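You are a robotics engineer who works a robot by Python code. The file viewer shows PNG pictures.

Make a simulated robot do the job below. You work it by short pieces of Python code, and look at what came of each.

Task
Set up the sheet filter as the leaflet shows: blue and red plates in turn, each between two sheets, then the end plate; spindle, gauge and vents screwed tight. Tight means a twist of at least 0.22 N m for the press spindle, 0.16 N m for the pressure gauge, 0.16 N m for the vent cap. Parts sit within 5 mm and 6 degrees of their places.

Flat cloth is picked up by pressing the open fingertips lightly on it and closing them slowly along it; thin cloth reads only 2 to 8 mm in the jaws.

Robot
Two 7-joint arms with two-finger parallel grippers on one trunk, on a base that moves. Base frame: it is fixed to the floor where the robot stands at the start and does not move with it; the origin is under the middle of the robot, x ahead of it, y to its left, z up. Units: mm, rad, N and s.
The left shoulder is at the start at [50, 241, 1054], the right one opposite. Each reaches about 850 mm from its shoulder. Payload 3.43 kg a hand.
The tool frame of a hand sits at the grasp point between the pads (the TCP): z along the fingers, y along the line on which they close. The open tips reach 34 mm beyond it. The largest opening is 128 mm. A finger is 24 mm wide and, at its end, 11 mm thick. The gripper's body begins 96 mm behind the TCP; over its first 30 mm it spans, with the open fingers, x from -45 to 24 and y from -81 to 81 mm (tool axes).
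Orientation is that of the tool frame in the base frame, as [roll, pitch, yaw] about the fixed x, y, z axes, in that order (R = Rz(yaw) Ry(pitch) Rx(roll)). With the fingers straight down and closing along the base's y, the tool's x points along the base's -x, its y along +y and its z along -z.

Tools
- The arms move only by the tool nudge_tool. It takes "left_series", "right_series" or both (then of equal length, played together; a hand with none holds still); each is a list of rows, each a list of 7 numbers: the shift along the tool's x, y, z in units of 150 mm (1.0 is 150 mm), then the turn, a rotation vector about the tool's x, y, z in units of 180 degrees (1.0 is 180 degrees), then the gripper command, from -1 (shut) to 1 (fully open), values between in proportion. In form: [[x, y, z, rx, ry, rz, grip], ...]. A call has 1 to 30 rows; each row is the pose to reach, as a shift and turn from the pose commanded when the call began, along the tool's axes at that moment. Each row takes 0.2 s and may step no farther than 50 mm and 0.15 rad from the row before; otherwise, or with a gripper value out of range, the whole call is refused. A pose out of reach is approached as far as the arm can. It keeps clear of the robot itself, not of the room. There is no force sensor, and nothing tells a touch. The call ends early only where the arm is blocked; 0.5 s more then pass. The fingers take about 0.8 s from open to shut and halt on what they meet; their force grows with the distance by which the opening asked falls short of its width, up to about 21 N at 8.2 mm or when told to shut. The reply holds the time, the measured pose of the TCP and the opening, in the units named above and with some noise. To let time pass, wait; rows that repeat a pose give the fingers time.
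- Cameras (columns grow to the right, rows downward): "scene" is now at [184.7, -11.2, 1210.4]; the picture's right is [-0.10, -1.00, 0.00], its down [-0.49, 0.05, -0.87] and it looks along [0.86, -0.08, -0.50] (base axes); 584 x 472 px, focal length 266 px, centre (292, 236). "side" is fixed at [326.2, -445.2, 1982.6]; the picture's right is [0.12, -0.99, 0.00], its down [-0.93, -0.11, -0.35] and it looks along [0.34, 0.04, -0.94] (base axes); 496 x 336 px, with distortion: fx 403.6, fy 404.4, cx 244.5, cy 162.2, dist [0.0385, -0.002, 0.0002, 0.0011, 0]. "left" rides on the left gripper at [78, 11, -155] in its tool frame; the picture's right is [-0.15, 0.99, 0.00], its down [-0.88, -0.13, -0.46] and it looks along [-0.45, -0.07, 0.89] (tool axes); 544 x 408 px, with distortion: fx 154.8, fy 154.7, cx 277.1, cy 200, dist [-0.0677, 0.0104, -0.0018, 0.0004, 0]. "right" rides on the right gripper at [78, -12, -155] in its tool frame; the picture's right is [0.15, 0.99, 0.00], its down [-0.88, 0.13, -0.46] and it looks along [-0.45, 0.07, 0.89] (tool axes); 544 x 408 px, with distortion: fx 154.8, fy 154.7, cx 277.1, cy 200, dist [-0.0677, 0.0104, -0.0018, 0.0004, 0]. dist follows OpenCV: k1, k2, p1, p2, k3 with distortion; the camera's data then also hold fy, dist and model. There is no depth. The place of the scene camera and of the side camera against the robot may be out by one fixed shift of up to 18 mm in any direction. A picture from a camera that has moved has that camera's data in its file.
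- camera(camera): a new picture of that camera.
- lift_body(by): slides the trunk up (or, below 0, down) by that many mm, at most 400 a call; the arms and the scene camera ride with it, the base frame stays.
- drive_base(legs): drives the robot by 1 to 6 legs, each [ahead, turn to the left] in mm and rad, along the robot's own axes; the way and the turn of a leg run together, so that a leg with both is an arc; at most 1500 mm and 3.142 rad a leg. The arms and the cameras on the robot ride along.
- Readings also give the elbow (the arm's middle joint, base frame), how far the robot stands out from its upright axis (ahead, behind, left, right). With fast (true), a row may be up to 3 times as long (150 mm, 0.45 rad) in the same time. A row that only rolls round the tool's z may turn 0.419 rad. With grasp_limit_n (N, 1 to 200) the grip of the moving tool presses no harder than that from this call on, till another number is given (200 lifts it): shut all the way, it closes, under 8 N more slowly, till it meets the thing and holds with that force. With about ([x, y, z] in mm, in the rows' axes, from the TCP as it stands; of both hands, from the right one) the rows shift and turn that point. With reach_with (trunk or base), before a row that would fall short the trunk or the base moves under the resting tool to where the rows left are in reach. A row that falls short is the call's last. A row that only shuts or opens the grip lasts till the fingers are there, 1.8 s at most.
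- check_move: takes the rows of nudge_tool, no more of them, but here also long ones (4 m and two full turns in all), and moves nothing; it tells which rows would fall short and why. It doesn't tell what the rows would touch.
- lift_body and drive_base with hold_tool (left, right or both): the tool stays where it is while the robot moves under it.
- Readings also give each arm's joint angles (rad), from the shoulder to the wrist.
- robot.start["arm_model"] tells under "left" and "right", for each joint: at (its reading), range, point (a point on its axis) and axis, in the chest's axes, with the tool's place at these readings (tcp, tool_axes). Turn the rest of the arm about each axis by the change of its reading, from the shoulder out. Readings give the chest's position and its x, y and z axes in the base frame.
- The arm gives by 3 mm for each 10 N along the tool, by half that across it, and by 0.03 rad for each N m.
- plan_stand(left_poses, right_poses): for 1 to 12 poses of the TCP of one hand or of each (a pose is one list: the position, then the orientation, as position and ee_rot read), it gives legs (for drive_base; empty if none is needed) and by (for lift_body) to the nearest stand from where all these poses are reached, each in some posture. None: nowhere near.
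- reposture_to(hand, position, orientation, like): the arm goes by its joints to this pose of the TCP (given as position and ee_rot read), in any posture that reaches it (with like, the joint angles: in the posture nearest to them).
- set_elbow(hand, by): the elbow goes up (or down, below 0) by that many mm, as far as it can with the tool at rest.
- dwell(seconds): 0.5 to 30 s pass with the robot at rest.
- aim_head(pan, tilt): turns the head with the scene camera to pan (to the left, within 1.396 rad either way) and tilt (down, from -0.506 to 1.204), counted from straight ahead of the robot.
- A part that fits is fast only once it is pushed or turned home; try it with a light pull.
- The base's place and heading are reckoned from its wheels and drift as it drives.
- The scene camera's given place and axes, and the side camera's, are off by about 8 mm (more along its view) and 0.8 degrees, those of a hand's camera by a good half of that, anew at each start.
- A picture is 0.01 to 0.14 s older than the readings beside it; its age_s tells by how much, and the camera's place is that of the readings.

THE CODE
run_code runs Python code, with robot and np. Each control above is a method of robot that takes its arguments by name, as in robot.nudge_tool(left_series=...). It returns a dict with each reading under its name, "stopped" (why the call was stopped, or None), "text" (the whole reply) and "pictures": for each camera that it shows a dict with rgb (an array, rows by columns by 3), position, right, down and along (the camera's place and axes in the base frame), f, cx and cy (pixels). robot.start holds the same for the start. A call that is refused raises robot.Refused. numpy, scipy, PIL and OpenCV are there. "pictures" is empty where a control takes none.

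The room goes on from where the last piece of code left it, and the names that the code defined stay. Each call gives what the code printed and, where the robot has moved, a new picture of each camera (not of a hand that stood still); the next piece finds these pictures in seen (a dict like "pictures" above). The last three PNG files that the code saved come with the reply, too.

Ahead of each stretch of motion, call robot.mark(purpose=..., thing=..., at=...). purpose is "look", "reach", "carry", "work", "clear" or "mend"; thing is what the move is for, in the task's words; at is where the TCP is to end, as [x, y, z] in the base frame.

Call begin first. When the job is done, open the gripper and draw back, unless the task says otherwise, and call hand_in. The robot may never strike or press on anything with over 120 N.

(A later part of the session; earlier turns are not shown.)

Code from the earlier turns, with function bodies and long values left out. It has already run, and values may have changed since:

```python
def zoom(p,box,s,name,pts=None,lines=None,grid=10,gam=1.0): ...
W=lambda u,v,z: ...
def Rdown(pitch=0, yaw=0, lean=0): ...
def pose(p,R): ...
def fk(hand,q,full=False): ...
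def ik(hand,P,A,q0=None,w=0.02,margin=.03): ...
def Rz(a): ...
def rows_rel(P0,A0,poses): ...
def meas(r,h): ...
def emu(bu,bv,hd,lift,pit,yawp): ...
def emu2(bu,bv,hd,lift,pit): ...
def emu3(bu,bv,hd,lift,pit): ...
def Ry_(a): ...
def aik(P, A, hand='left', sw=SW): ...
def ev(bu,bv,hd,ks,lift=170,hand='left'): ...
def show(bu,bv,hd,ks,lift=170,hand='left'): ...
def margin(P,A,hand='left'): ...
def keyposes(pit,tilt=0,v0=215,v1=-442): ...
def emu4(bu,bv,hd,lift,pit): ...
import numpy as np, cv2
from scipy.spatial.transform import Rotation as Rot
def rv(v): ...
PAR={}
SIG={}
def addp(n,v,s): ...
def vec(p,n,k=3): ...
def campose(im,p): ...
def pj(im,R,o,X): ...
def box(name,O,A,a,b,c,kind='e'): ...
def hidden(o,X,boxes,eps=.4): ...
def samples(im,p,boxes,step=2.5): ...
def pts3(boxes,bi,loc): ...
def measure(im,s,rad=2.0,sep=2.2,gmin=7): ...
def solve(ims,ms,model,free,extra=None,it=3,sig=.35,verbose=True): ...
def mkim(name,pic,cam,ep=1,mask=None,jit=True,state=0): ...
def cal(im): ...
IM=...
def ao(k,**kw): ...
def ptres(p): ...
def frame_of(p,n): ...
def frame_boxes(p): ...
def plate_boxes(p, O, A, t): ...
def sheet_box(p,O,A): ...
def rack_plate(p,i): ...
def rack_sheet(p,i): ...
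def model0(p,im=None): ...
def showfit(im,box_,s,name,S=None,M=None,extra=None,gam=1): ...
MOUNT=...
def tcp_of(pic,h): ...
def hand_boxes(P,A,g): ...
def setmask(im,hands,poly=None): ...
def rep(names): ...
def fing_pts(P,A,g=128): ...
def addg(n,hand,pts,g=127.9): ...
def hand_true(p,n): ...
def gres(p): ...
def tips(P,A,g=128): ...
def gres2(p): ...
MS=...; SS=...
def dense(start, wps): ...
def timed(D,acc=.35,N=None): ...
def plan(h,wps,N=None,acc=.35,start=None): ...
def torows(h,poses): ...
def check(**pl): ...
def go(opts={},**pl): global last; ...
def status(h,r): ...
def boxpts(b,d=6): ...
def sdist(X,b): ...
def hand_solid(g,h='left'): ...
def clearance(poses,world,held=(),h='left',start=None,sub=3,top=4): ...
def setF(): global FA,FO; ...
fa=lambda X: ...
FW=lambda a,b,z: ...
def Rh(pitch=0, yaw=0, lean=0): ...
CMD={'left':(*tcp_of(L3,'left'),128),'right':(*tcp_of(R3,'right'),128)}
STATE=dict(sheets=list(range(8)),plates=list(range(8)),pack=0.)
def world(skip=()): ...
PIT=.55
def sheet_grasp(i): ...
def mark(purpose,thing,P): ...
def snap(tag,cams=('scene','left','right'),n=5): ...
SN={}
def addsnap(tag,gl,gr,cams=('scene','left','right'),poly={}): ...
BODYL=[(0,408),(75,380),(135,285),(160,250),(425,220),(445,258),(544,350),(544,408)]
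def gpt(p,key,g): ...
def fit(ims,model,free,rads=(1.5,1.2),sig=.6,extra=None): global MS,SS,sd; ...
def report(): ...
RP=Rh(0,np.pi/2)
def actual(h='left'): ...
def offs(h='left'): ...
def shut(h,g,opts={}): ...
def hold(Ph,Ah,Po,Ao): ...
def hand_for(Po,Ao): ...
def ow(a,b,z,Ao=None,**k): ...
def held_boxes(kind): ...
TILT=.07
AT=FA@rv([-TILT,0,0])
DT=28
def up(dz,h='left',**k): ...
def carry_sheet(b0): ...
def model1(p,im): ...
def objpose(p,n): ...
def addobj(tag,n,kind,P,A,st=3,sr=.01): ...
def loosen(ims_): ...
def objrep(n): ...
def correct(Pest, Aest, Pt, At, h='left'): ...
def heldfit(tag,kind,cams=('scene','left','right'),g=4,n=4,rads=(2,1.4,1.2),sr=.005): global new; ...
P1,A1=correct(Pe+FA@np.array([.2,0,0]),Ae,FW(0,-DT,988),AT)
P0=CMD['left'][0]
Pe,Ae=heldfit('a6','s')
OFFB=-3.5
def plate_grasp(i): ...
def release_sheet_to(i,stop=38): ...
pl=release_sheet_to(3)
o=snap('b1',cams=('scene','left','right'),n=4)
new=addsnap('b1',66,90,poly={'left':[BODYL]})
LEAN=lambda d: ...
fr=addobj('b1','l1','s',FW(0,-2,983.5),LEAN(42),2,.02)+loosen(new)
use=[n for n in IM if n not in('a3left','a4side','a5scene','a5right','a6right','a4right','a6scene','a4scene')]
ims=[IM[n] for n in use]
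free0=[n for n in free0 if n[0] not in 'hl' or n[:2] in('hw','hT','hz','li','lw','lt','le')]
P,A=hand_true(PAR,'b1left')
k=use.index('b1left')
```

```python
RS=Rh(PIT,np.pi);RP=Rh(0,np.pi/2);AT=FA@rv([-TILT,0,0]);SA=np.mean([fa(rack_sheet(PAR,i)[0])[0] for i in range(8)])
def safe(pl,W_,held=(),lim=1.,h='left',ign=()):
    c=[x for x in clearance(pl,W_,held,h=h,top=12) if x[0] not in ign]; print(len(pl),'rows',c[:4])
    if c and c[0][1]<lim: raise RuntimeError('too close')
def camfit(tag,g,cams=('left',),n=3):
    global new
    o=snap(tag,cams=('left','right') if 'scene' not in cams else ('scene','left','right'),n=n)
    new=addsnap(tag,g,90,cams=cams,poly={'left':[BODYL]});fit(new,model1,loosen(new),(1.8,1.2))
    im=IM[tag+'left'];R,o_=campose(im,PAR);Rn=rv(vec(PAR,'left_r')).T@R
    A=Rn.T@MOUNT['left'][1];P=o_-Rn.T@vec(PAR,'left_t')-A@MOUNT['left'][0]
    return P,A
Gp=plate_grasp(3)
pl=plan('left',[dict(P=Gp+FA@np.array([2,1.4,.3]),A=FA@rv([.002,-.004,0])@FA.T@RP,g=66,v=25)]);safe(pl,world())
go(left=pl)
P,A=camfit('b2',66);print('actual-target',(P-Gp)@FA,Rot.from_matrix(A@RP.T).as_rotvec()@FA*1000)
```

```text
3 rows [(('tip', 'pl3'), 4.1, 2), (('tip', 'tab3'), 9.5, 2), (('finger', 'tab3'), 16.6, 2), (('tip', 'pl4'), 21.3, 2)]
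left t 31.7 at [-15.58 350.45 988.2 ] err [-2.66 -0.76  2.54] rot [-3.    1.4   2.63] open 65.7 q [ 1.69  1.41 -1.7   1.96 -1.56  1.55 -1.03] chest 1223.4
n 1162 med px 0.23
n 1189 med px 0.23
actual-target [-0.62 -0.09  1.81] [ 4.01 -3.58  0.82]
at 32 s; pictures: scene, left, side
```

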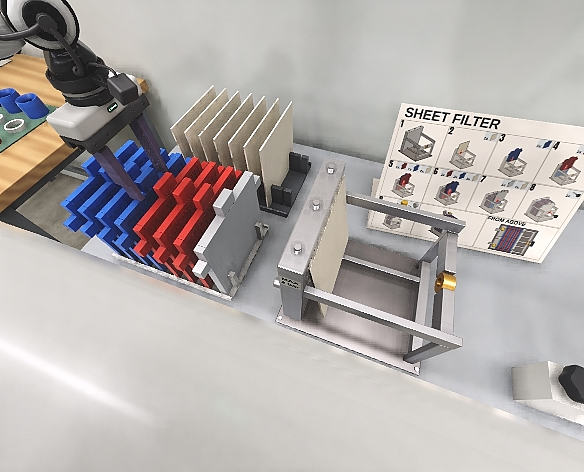

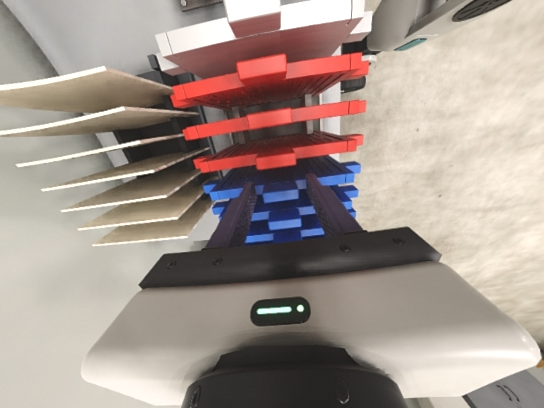

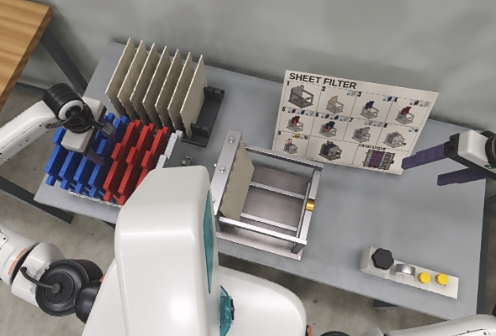

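```python
shut('left',0)
def plate_held(P,A,i):
    Po,Ao=rack_plate(PAR,i);t,R=hold(P,A,Po,Ao)
    # the pads centre the tab along the closing line and square its ends
    R0=RP.T@FA;w=Rot.from_matrix(R@R0.T).as_rotvec();t[1]=0
    return t,rv([0,w[1],0])@R0
P2,A2=camfit('b3',43)
print((P2-Gp)@FA,Rot.from_matrix(A2@RP.T).as_rotvec()@FA*1000)
HELD=plate_held((P+P2)/2,A2,3);print(HELD)
STATE['plates'].remove(3)
def carry_plate(b0,t=14,gap=49,zs=1146):
    bt=-(STATE['pack']+gap+t/2)
    return [up(150,r=65),ow(30,b0-5,1215,r=70),ow(45,min(b0-100,120),1232,r=50),ow(15,bt+10,1232,r=45),ow(0,bt,1190,r=20),ow(0,bt,zs,v=30)]
pl=plan('left',carry_plate(fa(Gp)[1]-OFFB));print(check(left=pl));safe(pl,world(),held_boxes('p'),ign=[('pl','table')])
```

```text
left t 32.9 at [-15.42 350.68 988.  ] err [-2.5  -0.53  2.34] rot [-3.    1.4   2.63] open 43.9 q [ 1.69  1.41 -1.7   1.96 -1.56  1.55 -1.03] chest 1223.4
n 1162 med px 0.208
n 1189 med px 0.213
[-0.44  0.15  1.54] [ 3.24 -4.39  1.18]
(array([-3.34,  0.  , 39.69]), array([[-0., -1., -0.],
       [-1.,  0.,  0.],
       [ 0.,  0., -1.]]))
every row is in reach
19 rows [(('pl', 'rail'), 12.9, 18), (('pl', 'tab4'), 18.4, 6), (('pl', 'stud'), 19.0, 14), (('tip', 'tab4'), 20.8, 0)]
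at 33 s; pictures: scene, left, side
```

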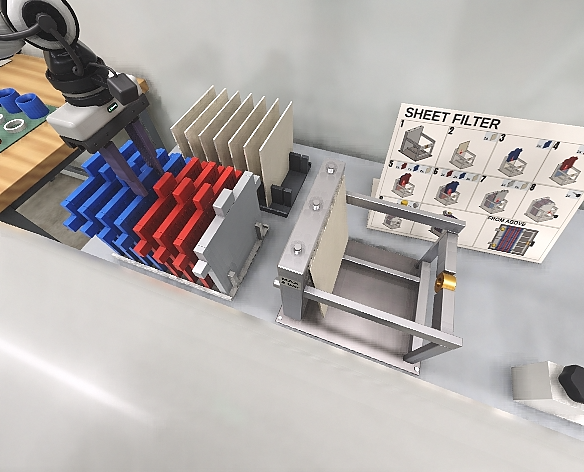

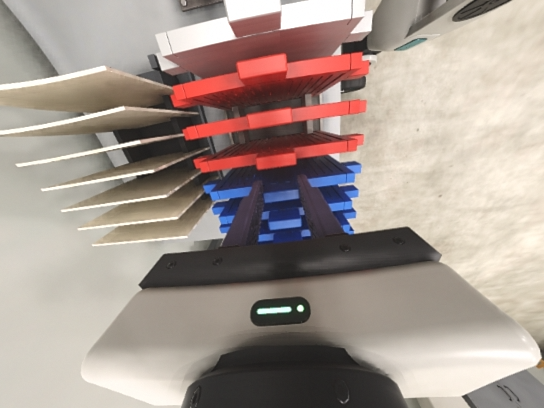

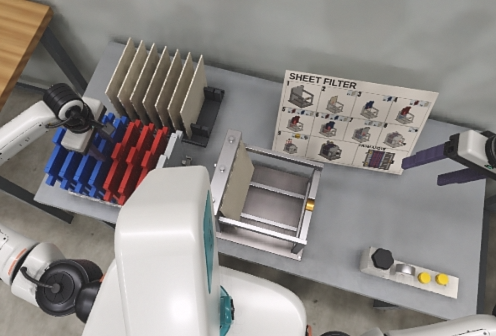

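```python
def biased(wps,bias,first=1):
    # add the usual steady error of the arm to the waypoints
    out=list(wps[:first]);dP=FA@np.array(bias[:3],float);D=FA@rv(np.array(bias[3:])/1000.)@FA.T
    for w in wps[first:]:
        w=dict(w);w['P']=w['P']+dP
        if w.get('A') is not None: w['A']=D@w['A']
        out.append(w)
    return out
BP=[2.3,1.5,0,0,-4,0]
pl=plan('left',biased(carry_plate(fa(Gp)[1]-OFFB,zs=1144),BP),acc=.28);safe(pl,world(),held_boxes('p'),ign=[('pl','table')])
mark('carry','blue plate',ow(0,-11,988)['P'])
go(left=pl)
Pe,Ae=heldfit('b4','p',g=44,sr=.01)
showfit(new[0],(270,100,470,340),5.2,'a.png',SS[0],MS[0])
showfit(new[2],(300,60,500,230),6.5,'b.png',SS[2],MS[2])
showfit(new[1],(170,90,390,260),6,'c.png',SS[1],MS[1])
```

```text
20 rows [(('pl', 'rail'), 11.0, 19), (('pl', 'tab4'), 19.0, 7), (('pl', 'stud'), 19.2, 14), (('tip', 'tab4'), 20.8, 0)]
left t 37.4 at [   2.45  -56.   1182.9 ] err [ 0.15  1.97 -0.78] rot [-4.35  1.4   2.62] open 43.9 q [ 2.31  0.17 -1.87  1.52 -0.83  1.5  -0.36] chest 1223.6
by pose data [   2.44  -54.   1144.92] [-3.64 -2.75  2.65]
n 2470 med px 0.128
n 2483 med px 0.106
n 2452 med px 0.101
hb4 top [   2.38  -53.66 1145.19] bottom [  2.81 -53.46 945.19] rot [ 1.02 -2.14  2.31] sd [0.39 0.3  0.55] [1.99 3.22 2.3 ]
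   b4scene [-0.03  0.11 -0.01] [-0.04  0.02 -0.02]
   b4left [-0.03  0.05 -0.43] [ 1.58 -0.75 -0.46]
   b4right [-0.16 -0.3   0.32] [ 0.84 -1.15  0.67]
at 37 s; pictures: scene, left, side, a.png, b.png, c.png
```

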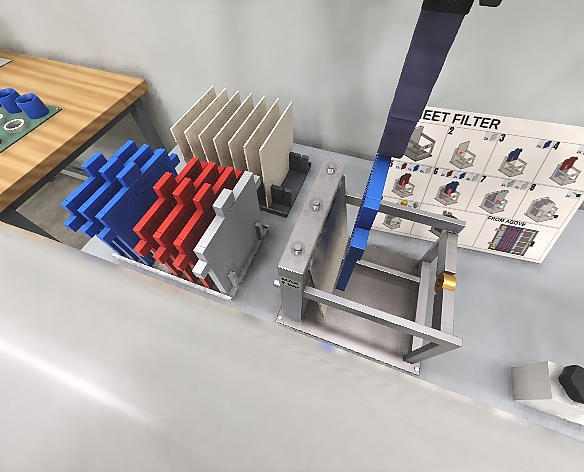

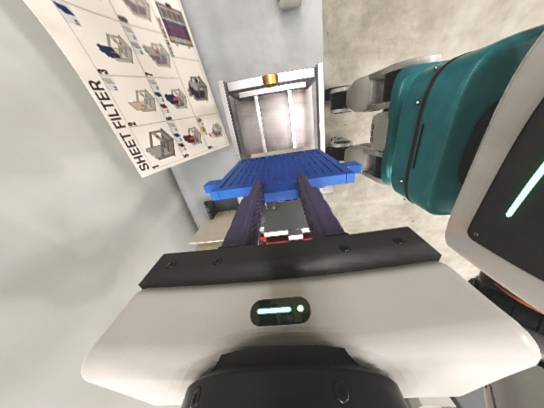

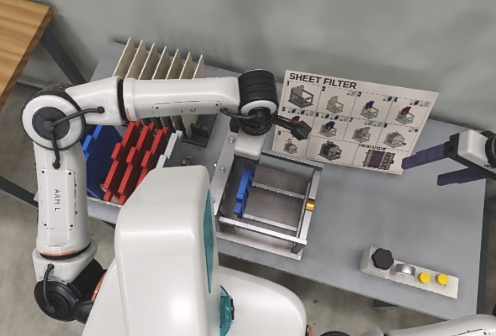

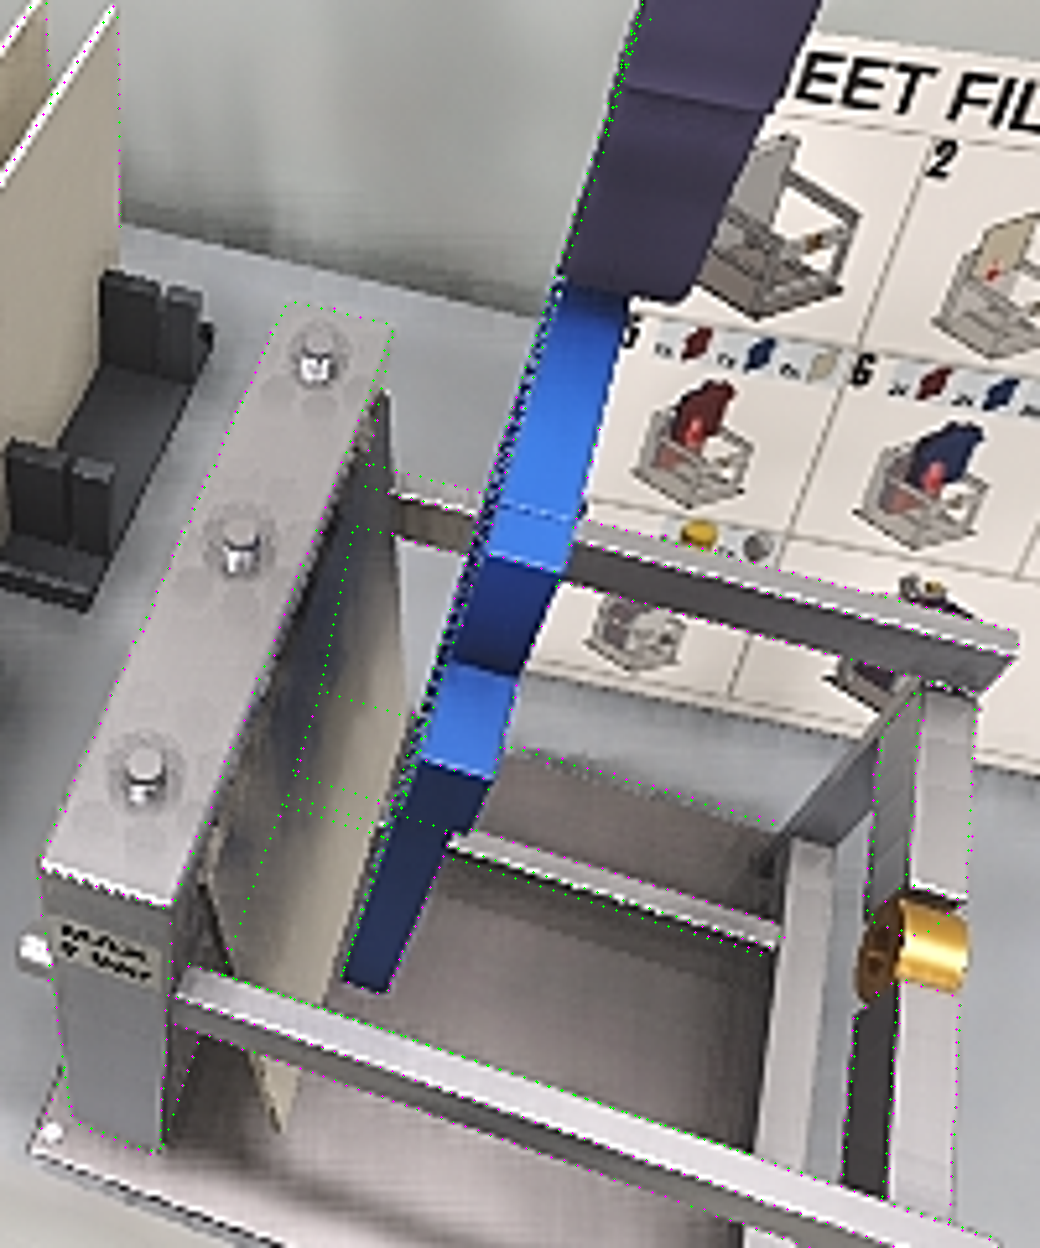

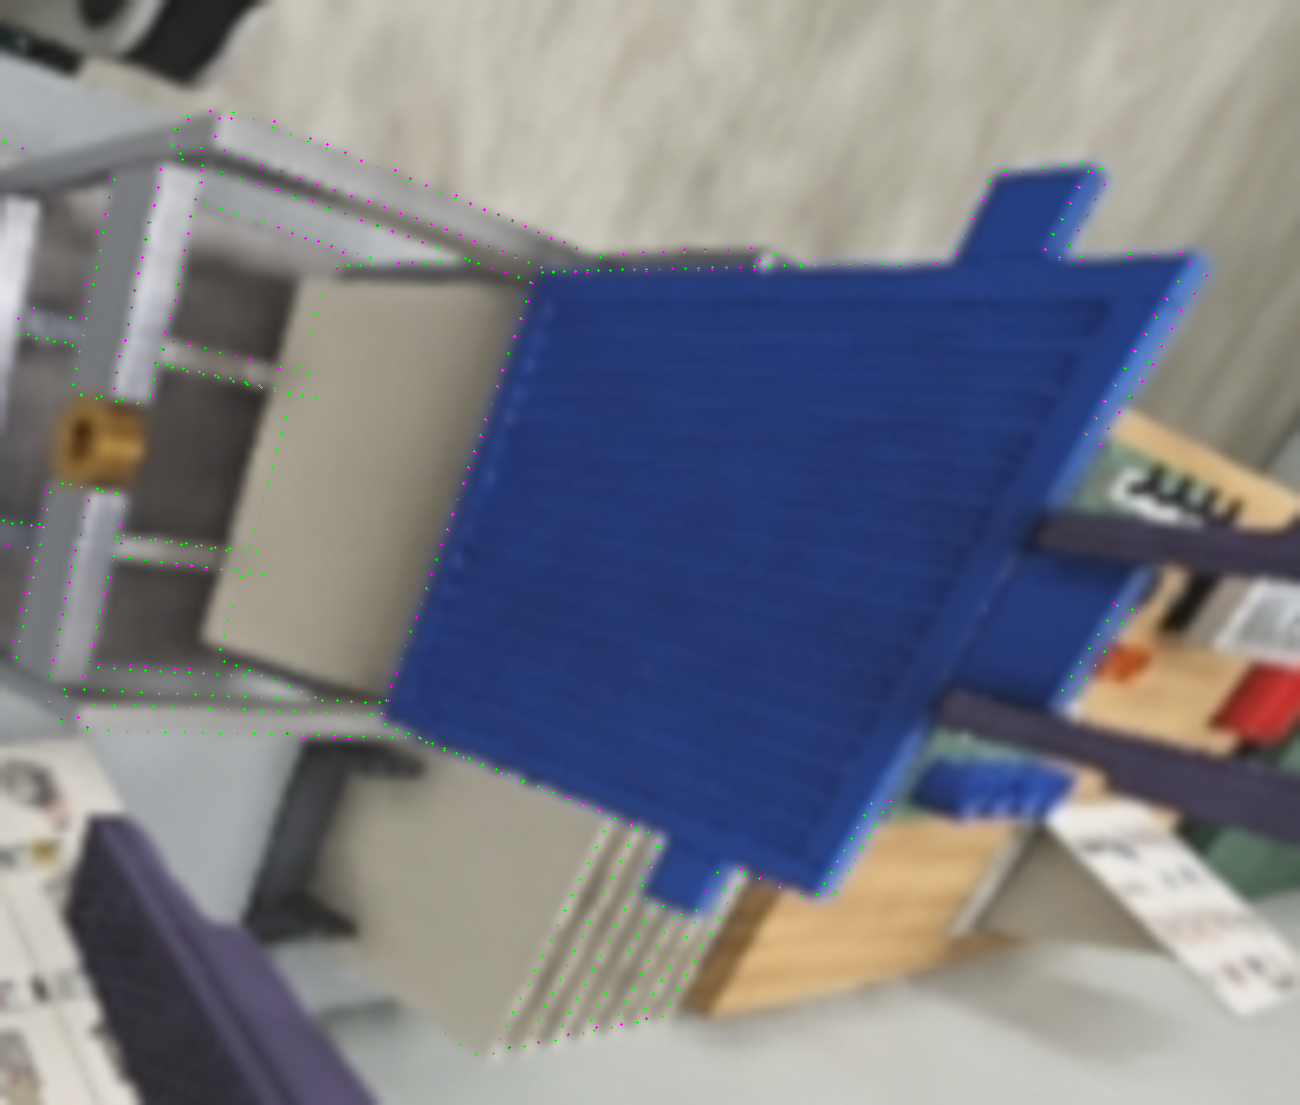

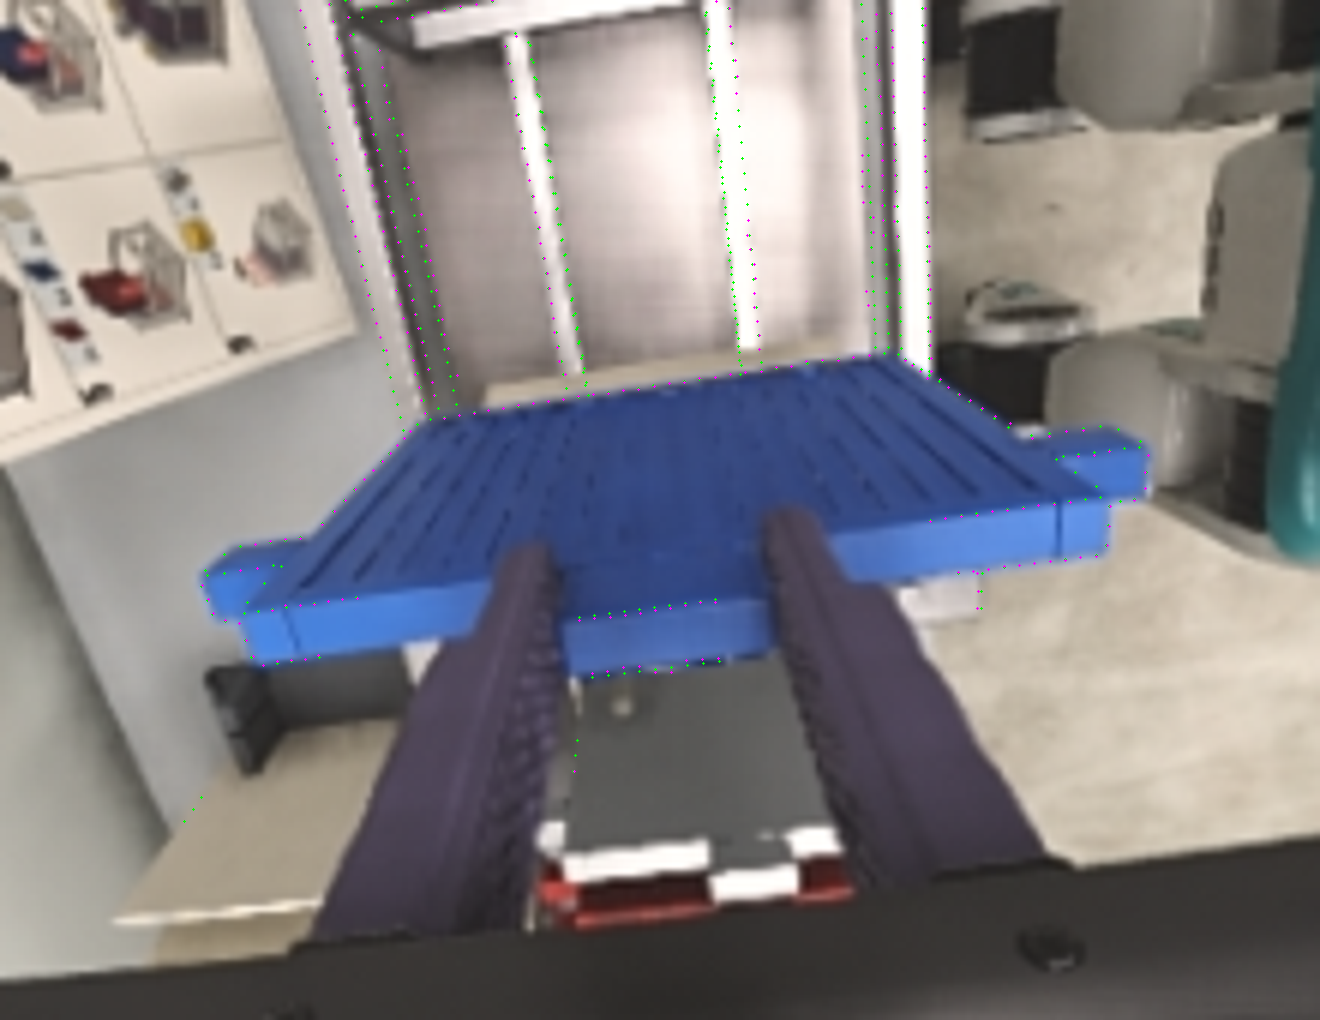

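```python
ZT=PAR['rt']+PAR['pt']-PAR['eb'];print(ZT)
def descend(Pe,Ae,Pt,At,vmax=38):
    P1,A1=correct(Pe,Ae,Pt,At);P0=CMD['left'][0];d=P1-P0;dz=d[2]
    return [dict(P=P0+np.array([d[0],d[1],-4]),A=A1,v=6),dict(P=P0+np.array([d[0],d[1],-16]),A=A1,v=12),dict(P=P1+[0,0,14],A=A1,v=vmax),dict(P=P1,A=A1,v=12)]
pl=plan('left',descend(Pe,Ae,FW(0,-56,ZT+3.5),FA));print(len(pl));go(left=pl)
Pe,Ae=heldfit('b5','p',g=44,sr=.01)
showfit(new[0],(270,150,470,360),5.2,'a.png',SS[0],MS[0])
```

```text
987.885394233343
8
left t 39.2 at [  -0.67  -61.07 1028.5 ] err [-0.66 -0.8  -1.38] rot [-4.33 -0.73  4.93] open 43.9 q [ 2.11  0.13 -2.04  1.72 -1.06  1.16 -0.22] chest 1223.6
by pose data [ -1.98 -57.64 989.25] [-3.36 -3.41  2.5 ]
n 2514 med px 0.143
n 2497 med px 0.107
n 2481 med px 0.102
hb5 top [ -0.75 -57.88 989.34] bottom [ -0.4  -57.99 789.34] rot [-0.56 -1.76 -0.25] sd [0.5  0.36 0.6 ] [2.96 4.24 2.86]
   b5scene [ 0.03 -0.09 -0.09] [-0.02 -0.01 -0.03]
   b5left [ 1.28  0.09 -0.59] [-1.07  0.24 -0.36]
   b5right [-0.   -0.3   0.29] [ 0.32 -0.54  0.37]
at 39 s; pictures: scene, left, side, a.png
```

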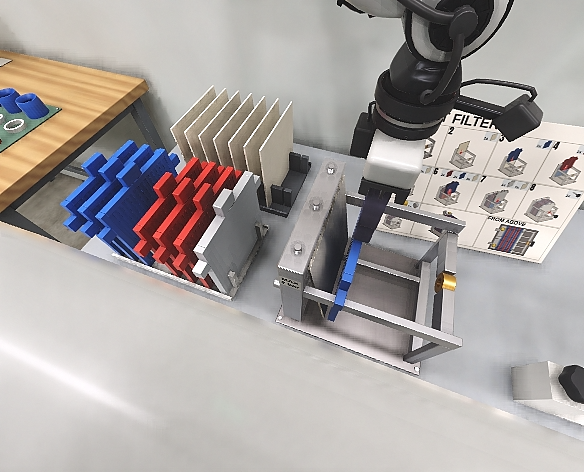

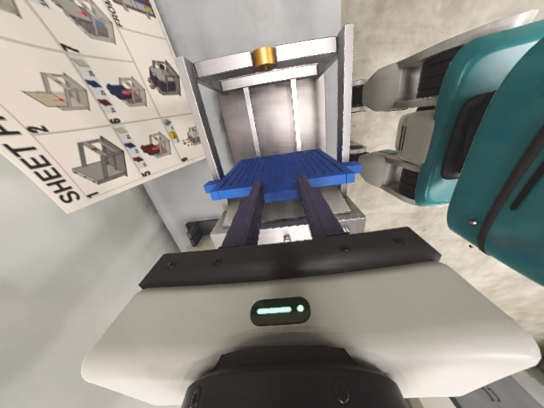

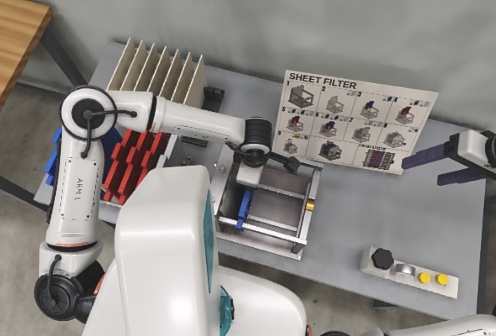

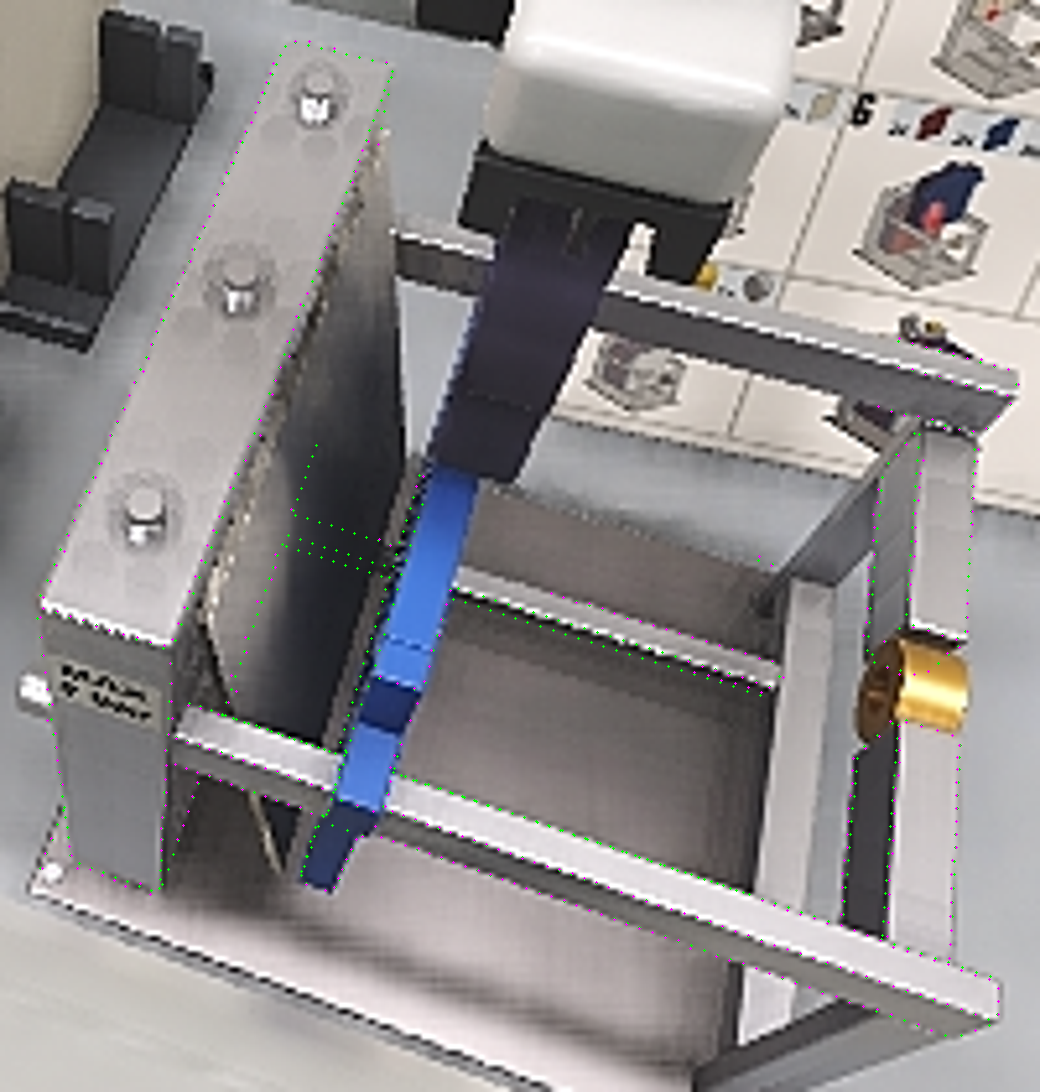

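```python
P1,A1=correct(Pe,Ae,FW(0,-11,ZT+.8),FA);P0=CMD['left'][0]
pl=plan('left',[dict(P=P0*.75+P1*.25+[0,0,1.],A=A1,v=12),dict(P=P0*.15+P1*.85+[0,0,1.],A=A1,v=14),dict(P=P1,A=A1,v=6)]);print(len(pl))
mark('work','blue plate',P1);go(left=pl)
Pe,Ae=heldfit('b6','p',g=44,sr=.02,rads=(2.5,1.5,1.2))
showfit(new[0],(270,170,390,340),7.5,'a.png',SS[0],MS[0])
zoom(new[0]['pic'],(270,170,390,340),7.5,'b.png',grid=0)
```

```text
5
left t 40.6 at [  -1.62  -15.83 1028.7 ] err [-2.43 -2.41 -0.52] rot [-4.89  0.7   1.69] open 43.9 q [ 2.13  0.27 -2.06  1.82 -1.09  1.16 -0.26] chest 1223.6
by pose data [ -1.67 -11.26 989.73] [-3.03  0.2  -0.15]
n 2745 med px 0.132
n 2702 med px 0.109
n 2679 med px 0.104
hb6 top [ -0.45 -11.85 989.12] bottom [ -1.4  -12.12 789.12] rot [-1.39  4.74 -0.23] sd [0.56 0.37 0.67] [2.83 4.92 3.12]
   b6scene [ 0.03 -0.01 -0.02] [-0.04  0.04  0.03]
   b6left [ 0.92 -0.19 -0.81] [-2.19  0.13  0.3 ]
   b6right [ 0.05 -0.27  0.36] [ 0.36 -0.79  0.6 ]
at 41 s; pictures: scene, left, side, a.png, b.png
```

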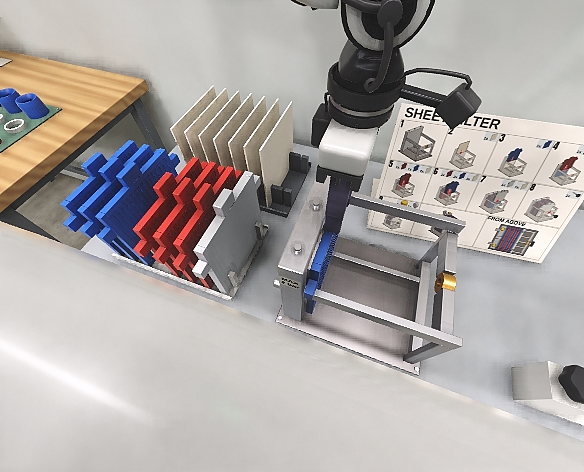

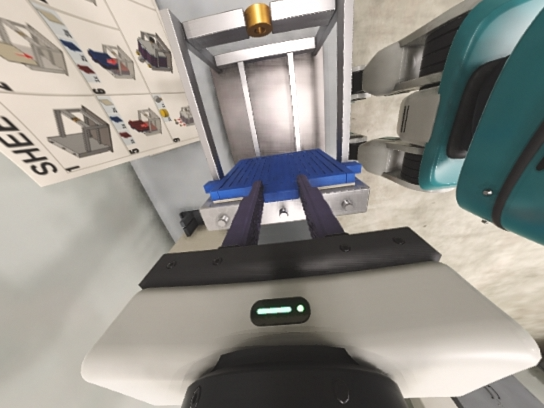

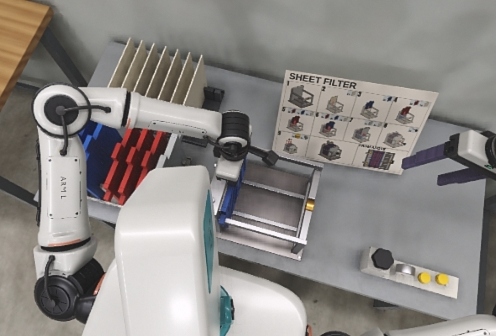

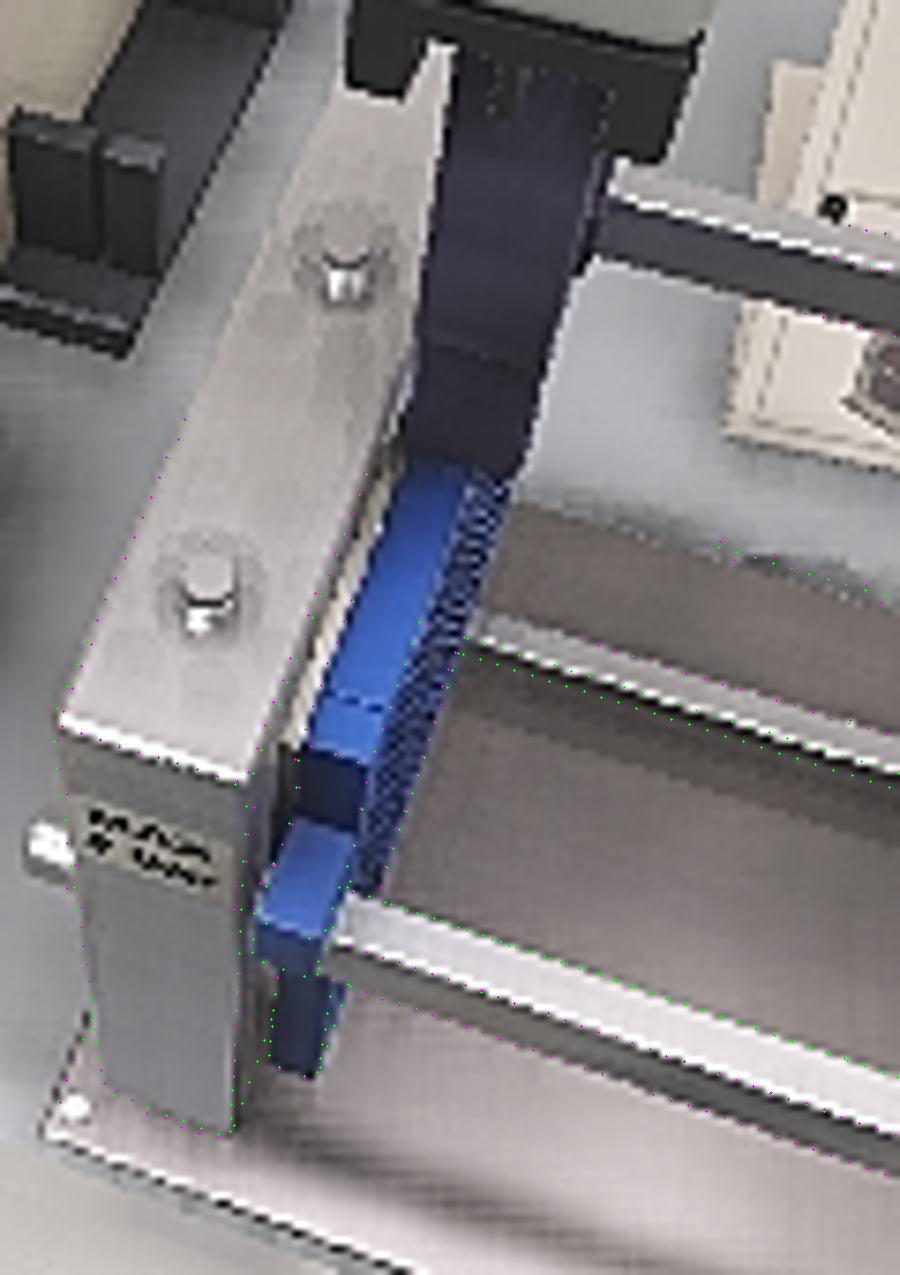

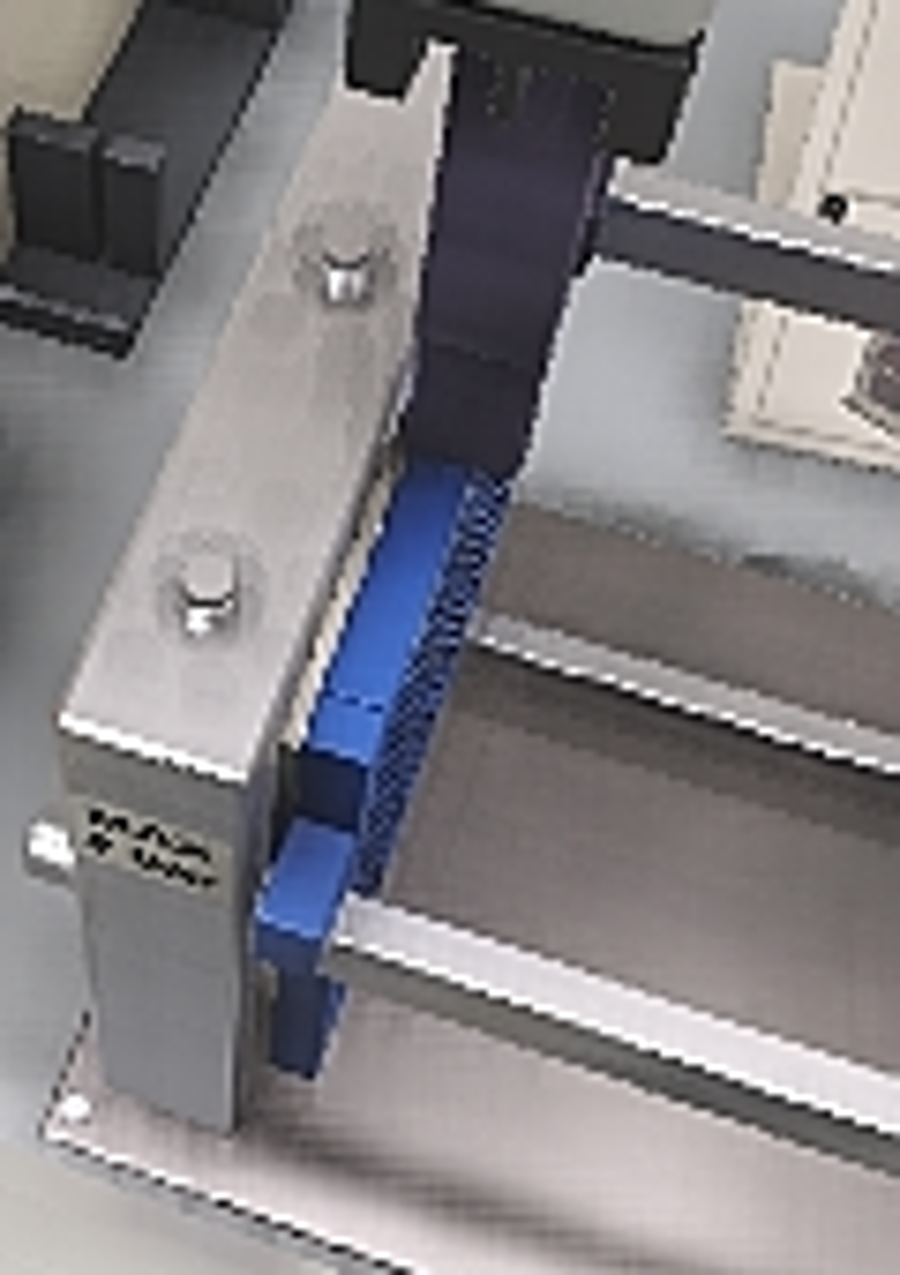

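```python
def setdown(Pe,Ae,push=.8):
    dz=ZT-.3-Pe[2];P0,A0,_=CMD['left'];P1=P0+FA@np.array([0,push,np.clip(dz,-4,0)])
    go(left=[(P1,A0,0),(P1,A0,0),(P1,A0,62)])
BS=[1.8,1.8,1.,3,-5,0]
def reach_sheet(i):
    G=sheet_grasp(i);P0,A0,_=CMD['left']
    w=[up(36,g=62,v=36),up(75,g=62,r=36),dict(P=G+FA@np.array([-30,-20,135.]),g=20,r=70),dict(P=G+[0,0,62],A=RS,g=20,r=20),dict(P=G,A=RS,g=20,v=26)]
    w[1]['A']=None
    return plan('left',biased(w,BS,2)),G
def grasp_sheet(i,G,tag):
    global HELD
    P,A=camfit(tag,20);e=(P-G)@FA;er=Rot.from_matrix(A@RS.T).as_rotvec()@FA;print('at grasp',e,er*1000)
    assert np.abs(e).max()<6
    P0,A0,_=CMD['left']
    if abs(e[1])>1.2: P1=P0+FA@np.array([0,-e[1]*.85,0]);go(left=[(P1,A0,20),(P1,A0,0)])
    else: go(left=[(P0,A0,0)])
    assert 1.5<last['left_opening']<5
    STATE['sheets'].remove(i)
    P,A=camfit(tag+'c',4);e=(P-G)@FA;er=Rot.from_matrix(A@RS.T).as_rotvec()@FA;print('closed',e,er*1000)
    HELD=hold(G+FA@np.array([e[0],0,e[2]]),FA@rv([0,er[1],0])@FA.T@RS,FW(SA,fa(G)[1],PAR['st']),FA)
mark('clear','blue plate',CMD['left'][0]+[0,0,60])
setdown(Pe,Ae); STATE['pack']=18.5
pl,G=reach_sheet(6);print(check(left=pl));safe(pl,world(),lim=.5,ign=[('tip','pack'),('tip','head'),('tip','packtab'),('finger','packtab')])
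mark('reach','filter sheet',G);go(left=pl)
grasp_sheet(6,G,'c1')
o=snap('c2');zoom(o['scene'],(270,150,390,340),7,'a.png',grid=0)
```

```text
left t 41.8 at [  -1.51  -13.38 1026.1 ] err [-2.32 -0.76 -1.59] rot [1.11 1.69 5.7 ] open 61.7 q [ 2.13  0.27 -2.07  1.82 -1.09  1.17 -0.26] chest 1223.5
every row is in reach
18 rows [(('finger', 'sheet5'), 4.5, 17), (('tip', 'sheet6'), 6.1, 17), (('finger', 'sheet6'), 6.3, 17), (('tip', 'sheet5'), 12.7, 17)]
left t 45.7 at [241.21 194.42 949.7 ] err [-1.    0.87 -2.26] rot [-2.49  7.   -0.85] open 19.9 q [ 1.81  0.67 -2.17  1.5  -1.84  0.79  1.02] chest 1220.6
n 312 med px 0.524
n 305 med px 0.462
at grasp [-0.86  1.78 -0.66] [-2.17  2.74 -2.94]
left t 46.3 at [240.37 191.54 950.1 ] err [-1.84 -0.49 -1.86] rot [-2.48  7.   -2.85] open 3.1 q [ 1.81  0.66 -2.17  1.5  -1.85  0.79  1.03] chest 1220.6
n 284 med px 0.391
n 283 med px 0.314
closed [-1.45 -1.12 -0.08] [-2.11  2.55 -2.63]
at 46 s; pictures: scene, left, side, a.png
```

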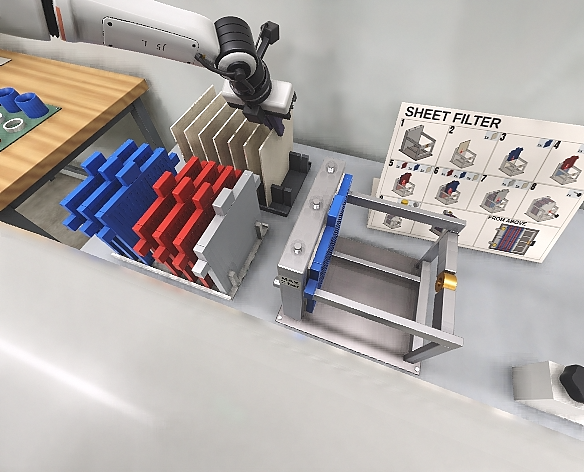

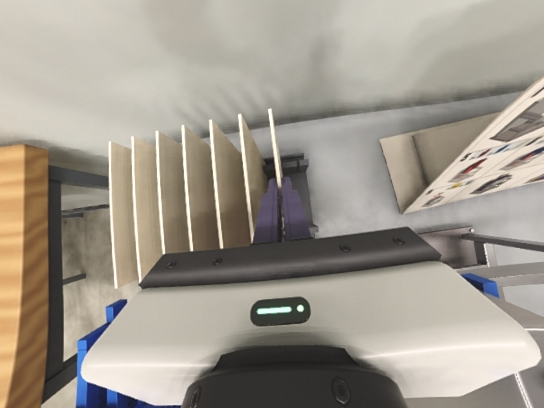

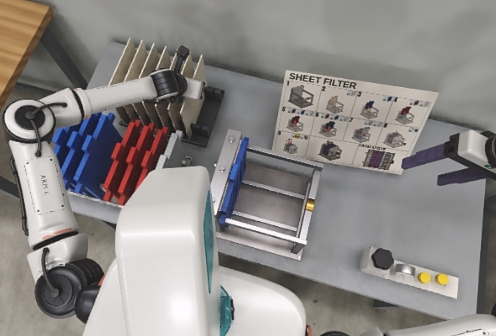

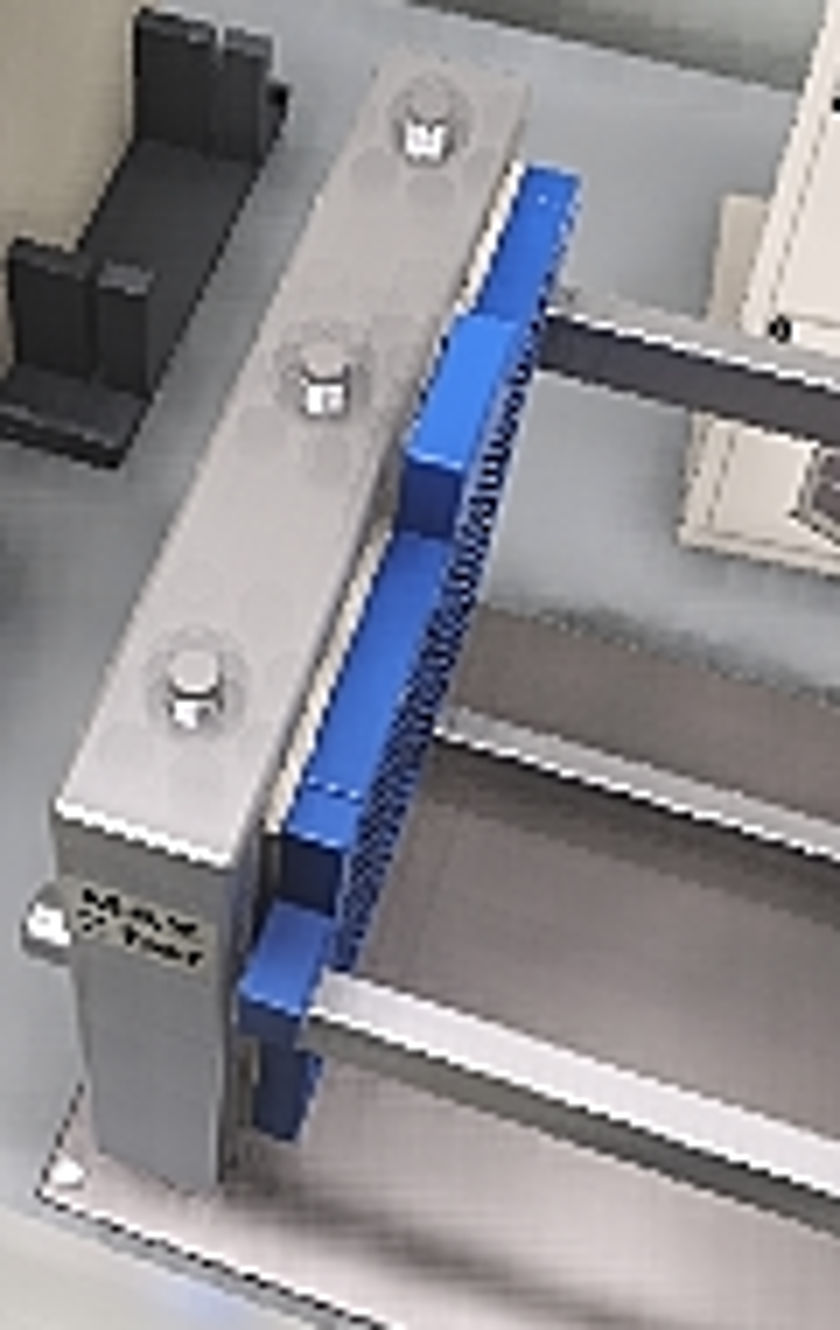

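```python
def packfit(tag,t=14):
    global new
    o=snap(tag,n=4);pk=STATE['pack'];SN[tag]['state']['pack']=pk-t-2
    new=addsnap(tag,4,90,cams=('scene','right'))
    fr=addobj(tag,'k'+tag,'p' if t==14 else 'e',FW(0,-pk+t/2,ZT),FA,1.5,.01)+loosen(new)
    fit(new,model1,fr,(2,1.3));objrep('k'+tag)
    Po,Ao=objpose(PAR,'k'+tag);STATE['pack']=float(-fa(Po)[1]+t/2);print('pack',STATE['pack'])
BS2=[3.,2.,0,0,-8,3]
def do_carry_sheet(G,tag):
    bt=-DT-STATE['pack'];b0=fa(G)[1]
    w=[up(190,r=100),ow(170,min(b0-60,90),1240,r=60),ow(15,bt+10,1240,AT,r=45),ow(0,bt,1190,AT,r=20),ow(0,bt,1144,AT,v=30)]
    pl=plan('left',biased(w,BS2));print(check(left=pl));safe(pl,world(),held_boxes('s'),lim=6,ign=[('sh','table')])
    mark('carry','filter sheet',ow(0,bt,988,AT)['P']);go(left=pl)
    return heldfit(tag,'s')
packfit('c3')
Pe,Ae=do_carry_sheet(G,'c4')
showfit(new[2],(330,80,450,200),9,'a.png',SS[2],MS[2])
```

```text
n 2055 med px 0.127
n 2038 med px 0.103
kc3 top [ -0.14 -11.74 988.65] bottom [ -0.42 -11.43 788.65] rot [1.58 1.39 2.56] sd [0.54 0.3  0.59] [2.9  4.78 3.1 ]
pack 18.742322595503737
every row is in reach
17 rows [(('sh', 'rail'), 11.3, 16), (('finger', 'sheet5'), 16.3, 0), (('sh', 'leaflet'), 22.8, 12), (('sh', 'packtab'), 24.1, 12)]
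left t 50.1 at [  -9.23  -44.74 1146.6 ] err [-0.78 -0.28 -1.31] rot [3.77 6.13 2.49] open 2.9 q [ 2.4   0.29 -1.85  2.13 -1.45  1.22  1.83] chest 1222.8
by pose data [   1.23  -45.76 1143.14] [-66.69  -1.11   4.57]
n 2638 med px 0.113
n 2612 med px 0.102
n 2597 med px 0.1
hc4 top [   0.23  -43.93 1143.75] bottom [  0.31 -57.89 944.24] rot [-69.85  -0.3    3.54] sd [0.81 0.31 0.84] [2.15 4.1  2.76]
   c4scene [ 0.02  0.03 -0.08] [-0.02  0.01 -0.03]
   c4left [-0.07  0.65 -0.55] [ 0.25 -0.51 -0.38]
   c4right [-0.03  0.17  0.09] [-0.07  0.03 -0.41]
at 50 s; pictures: scene, left, side, a.png
```

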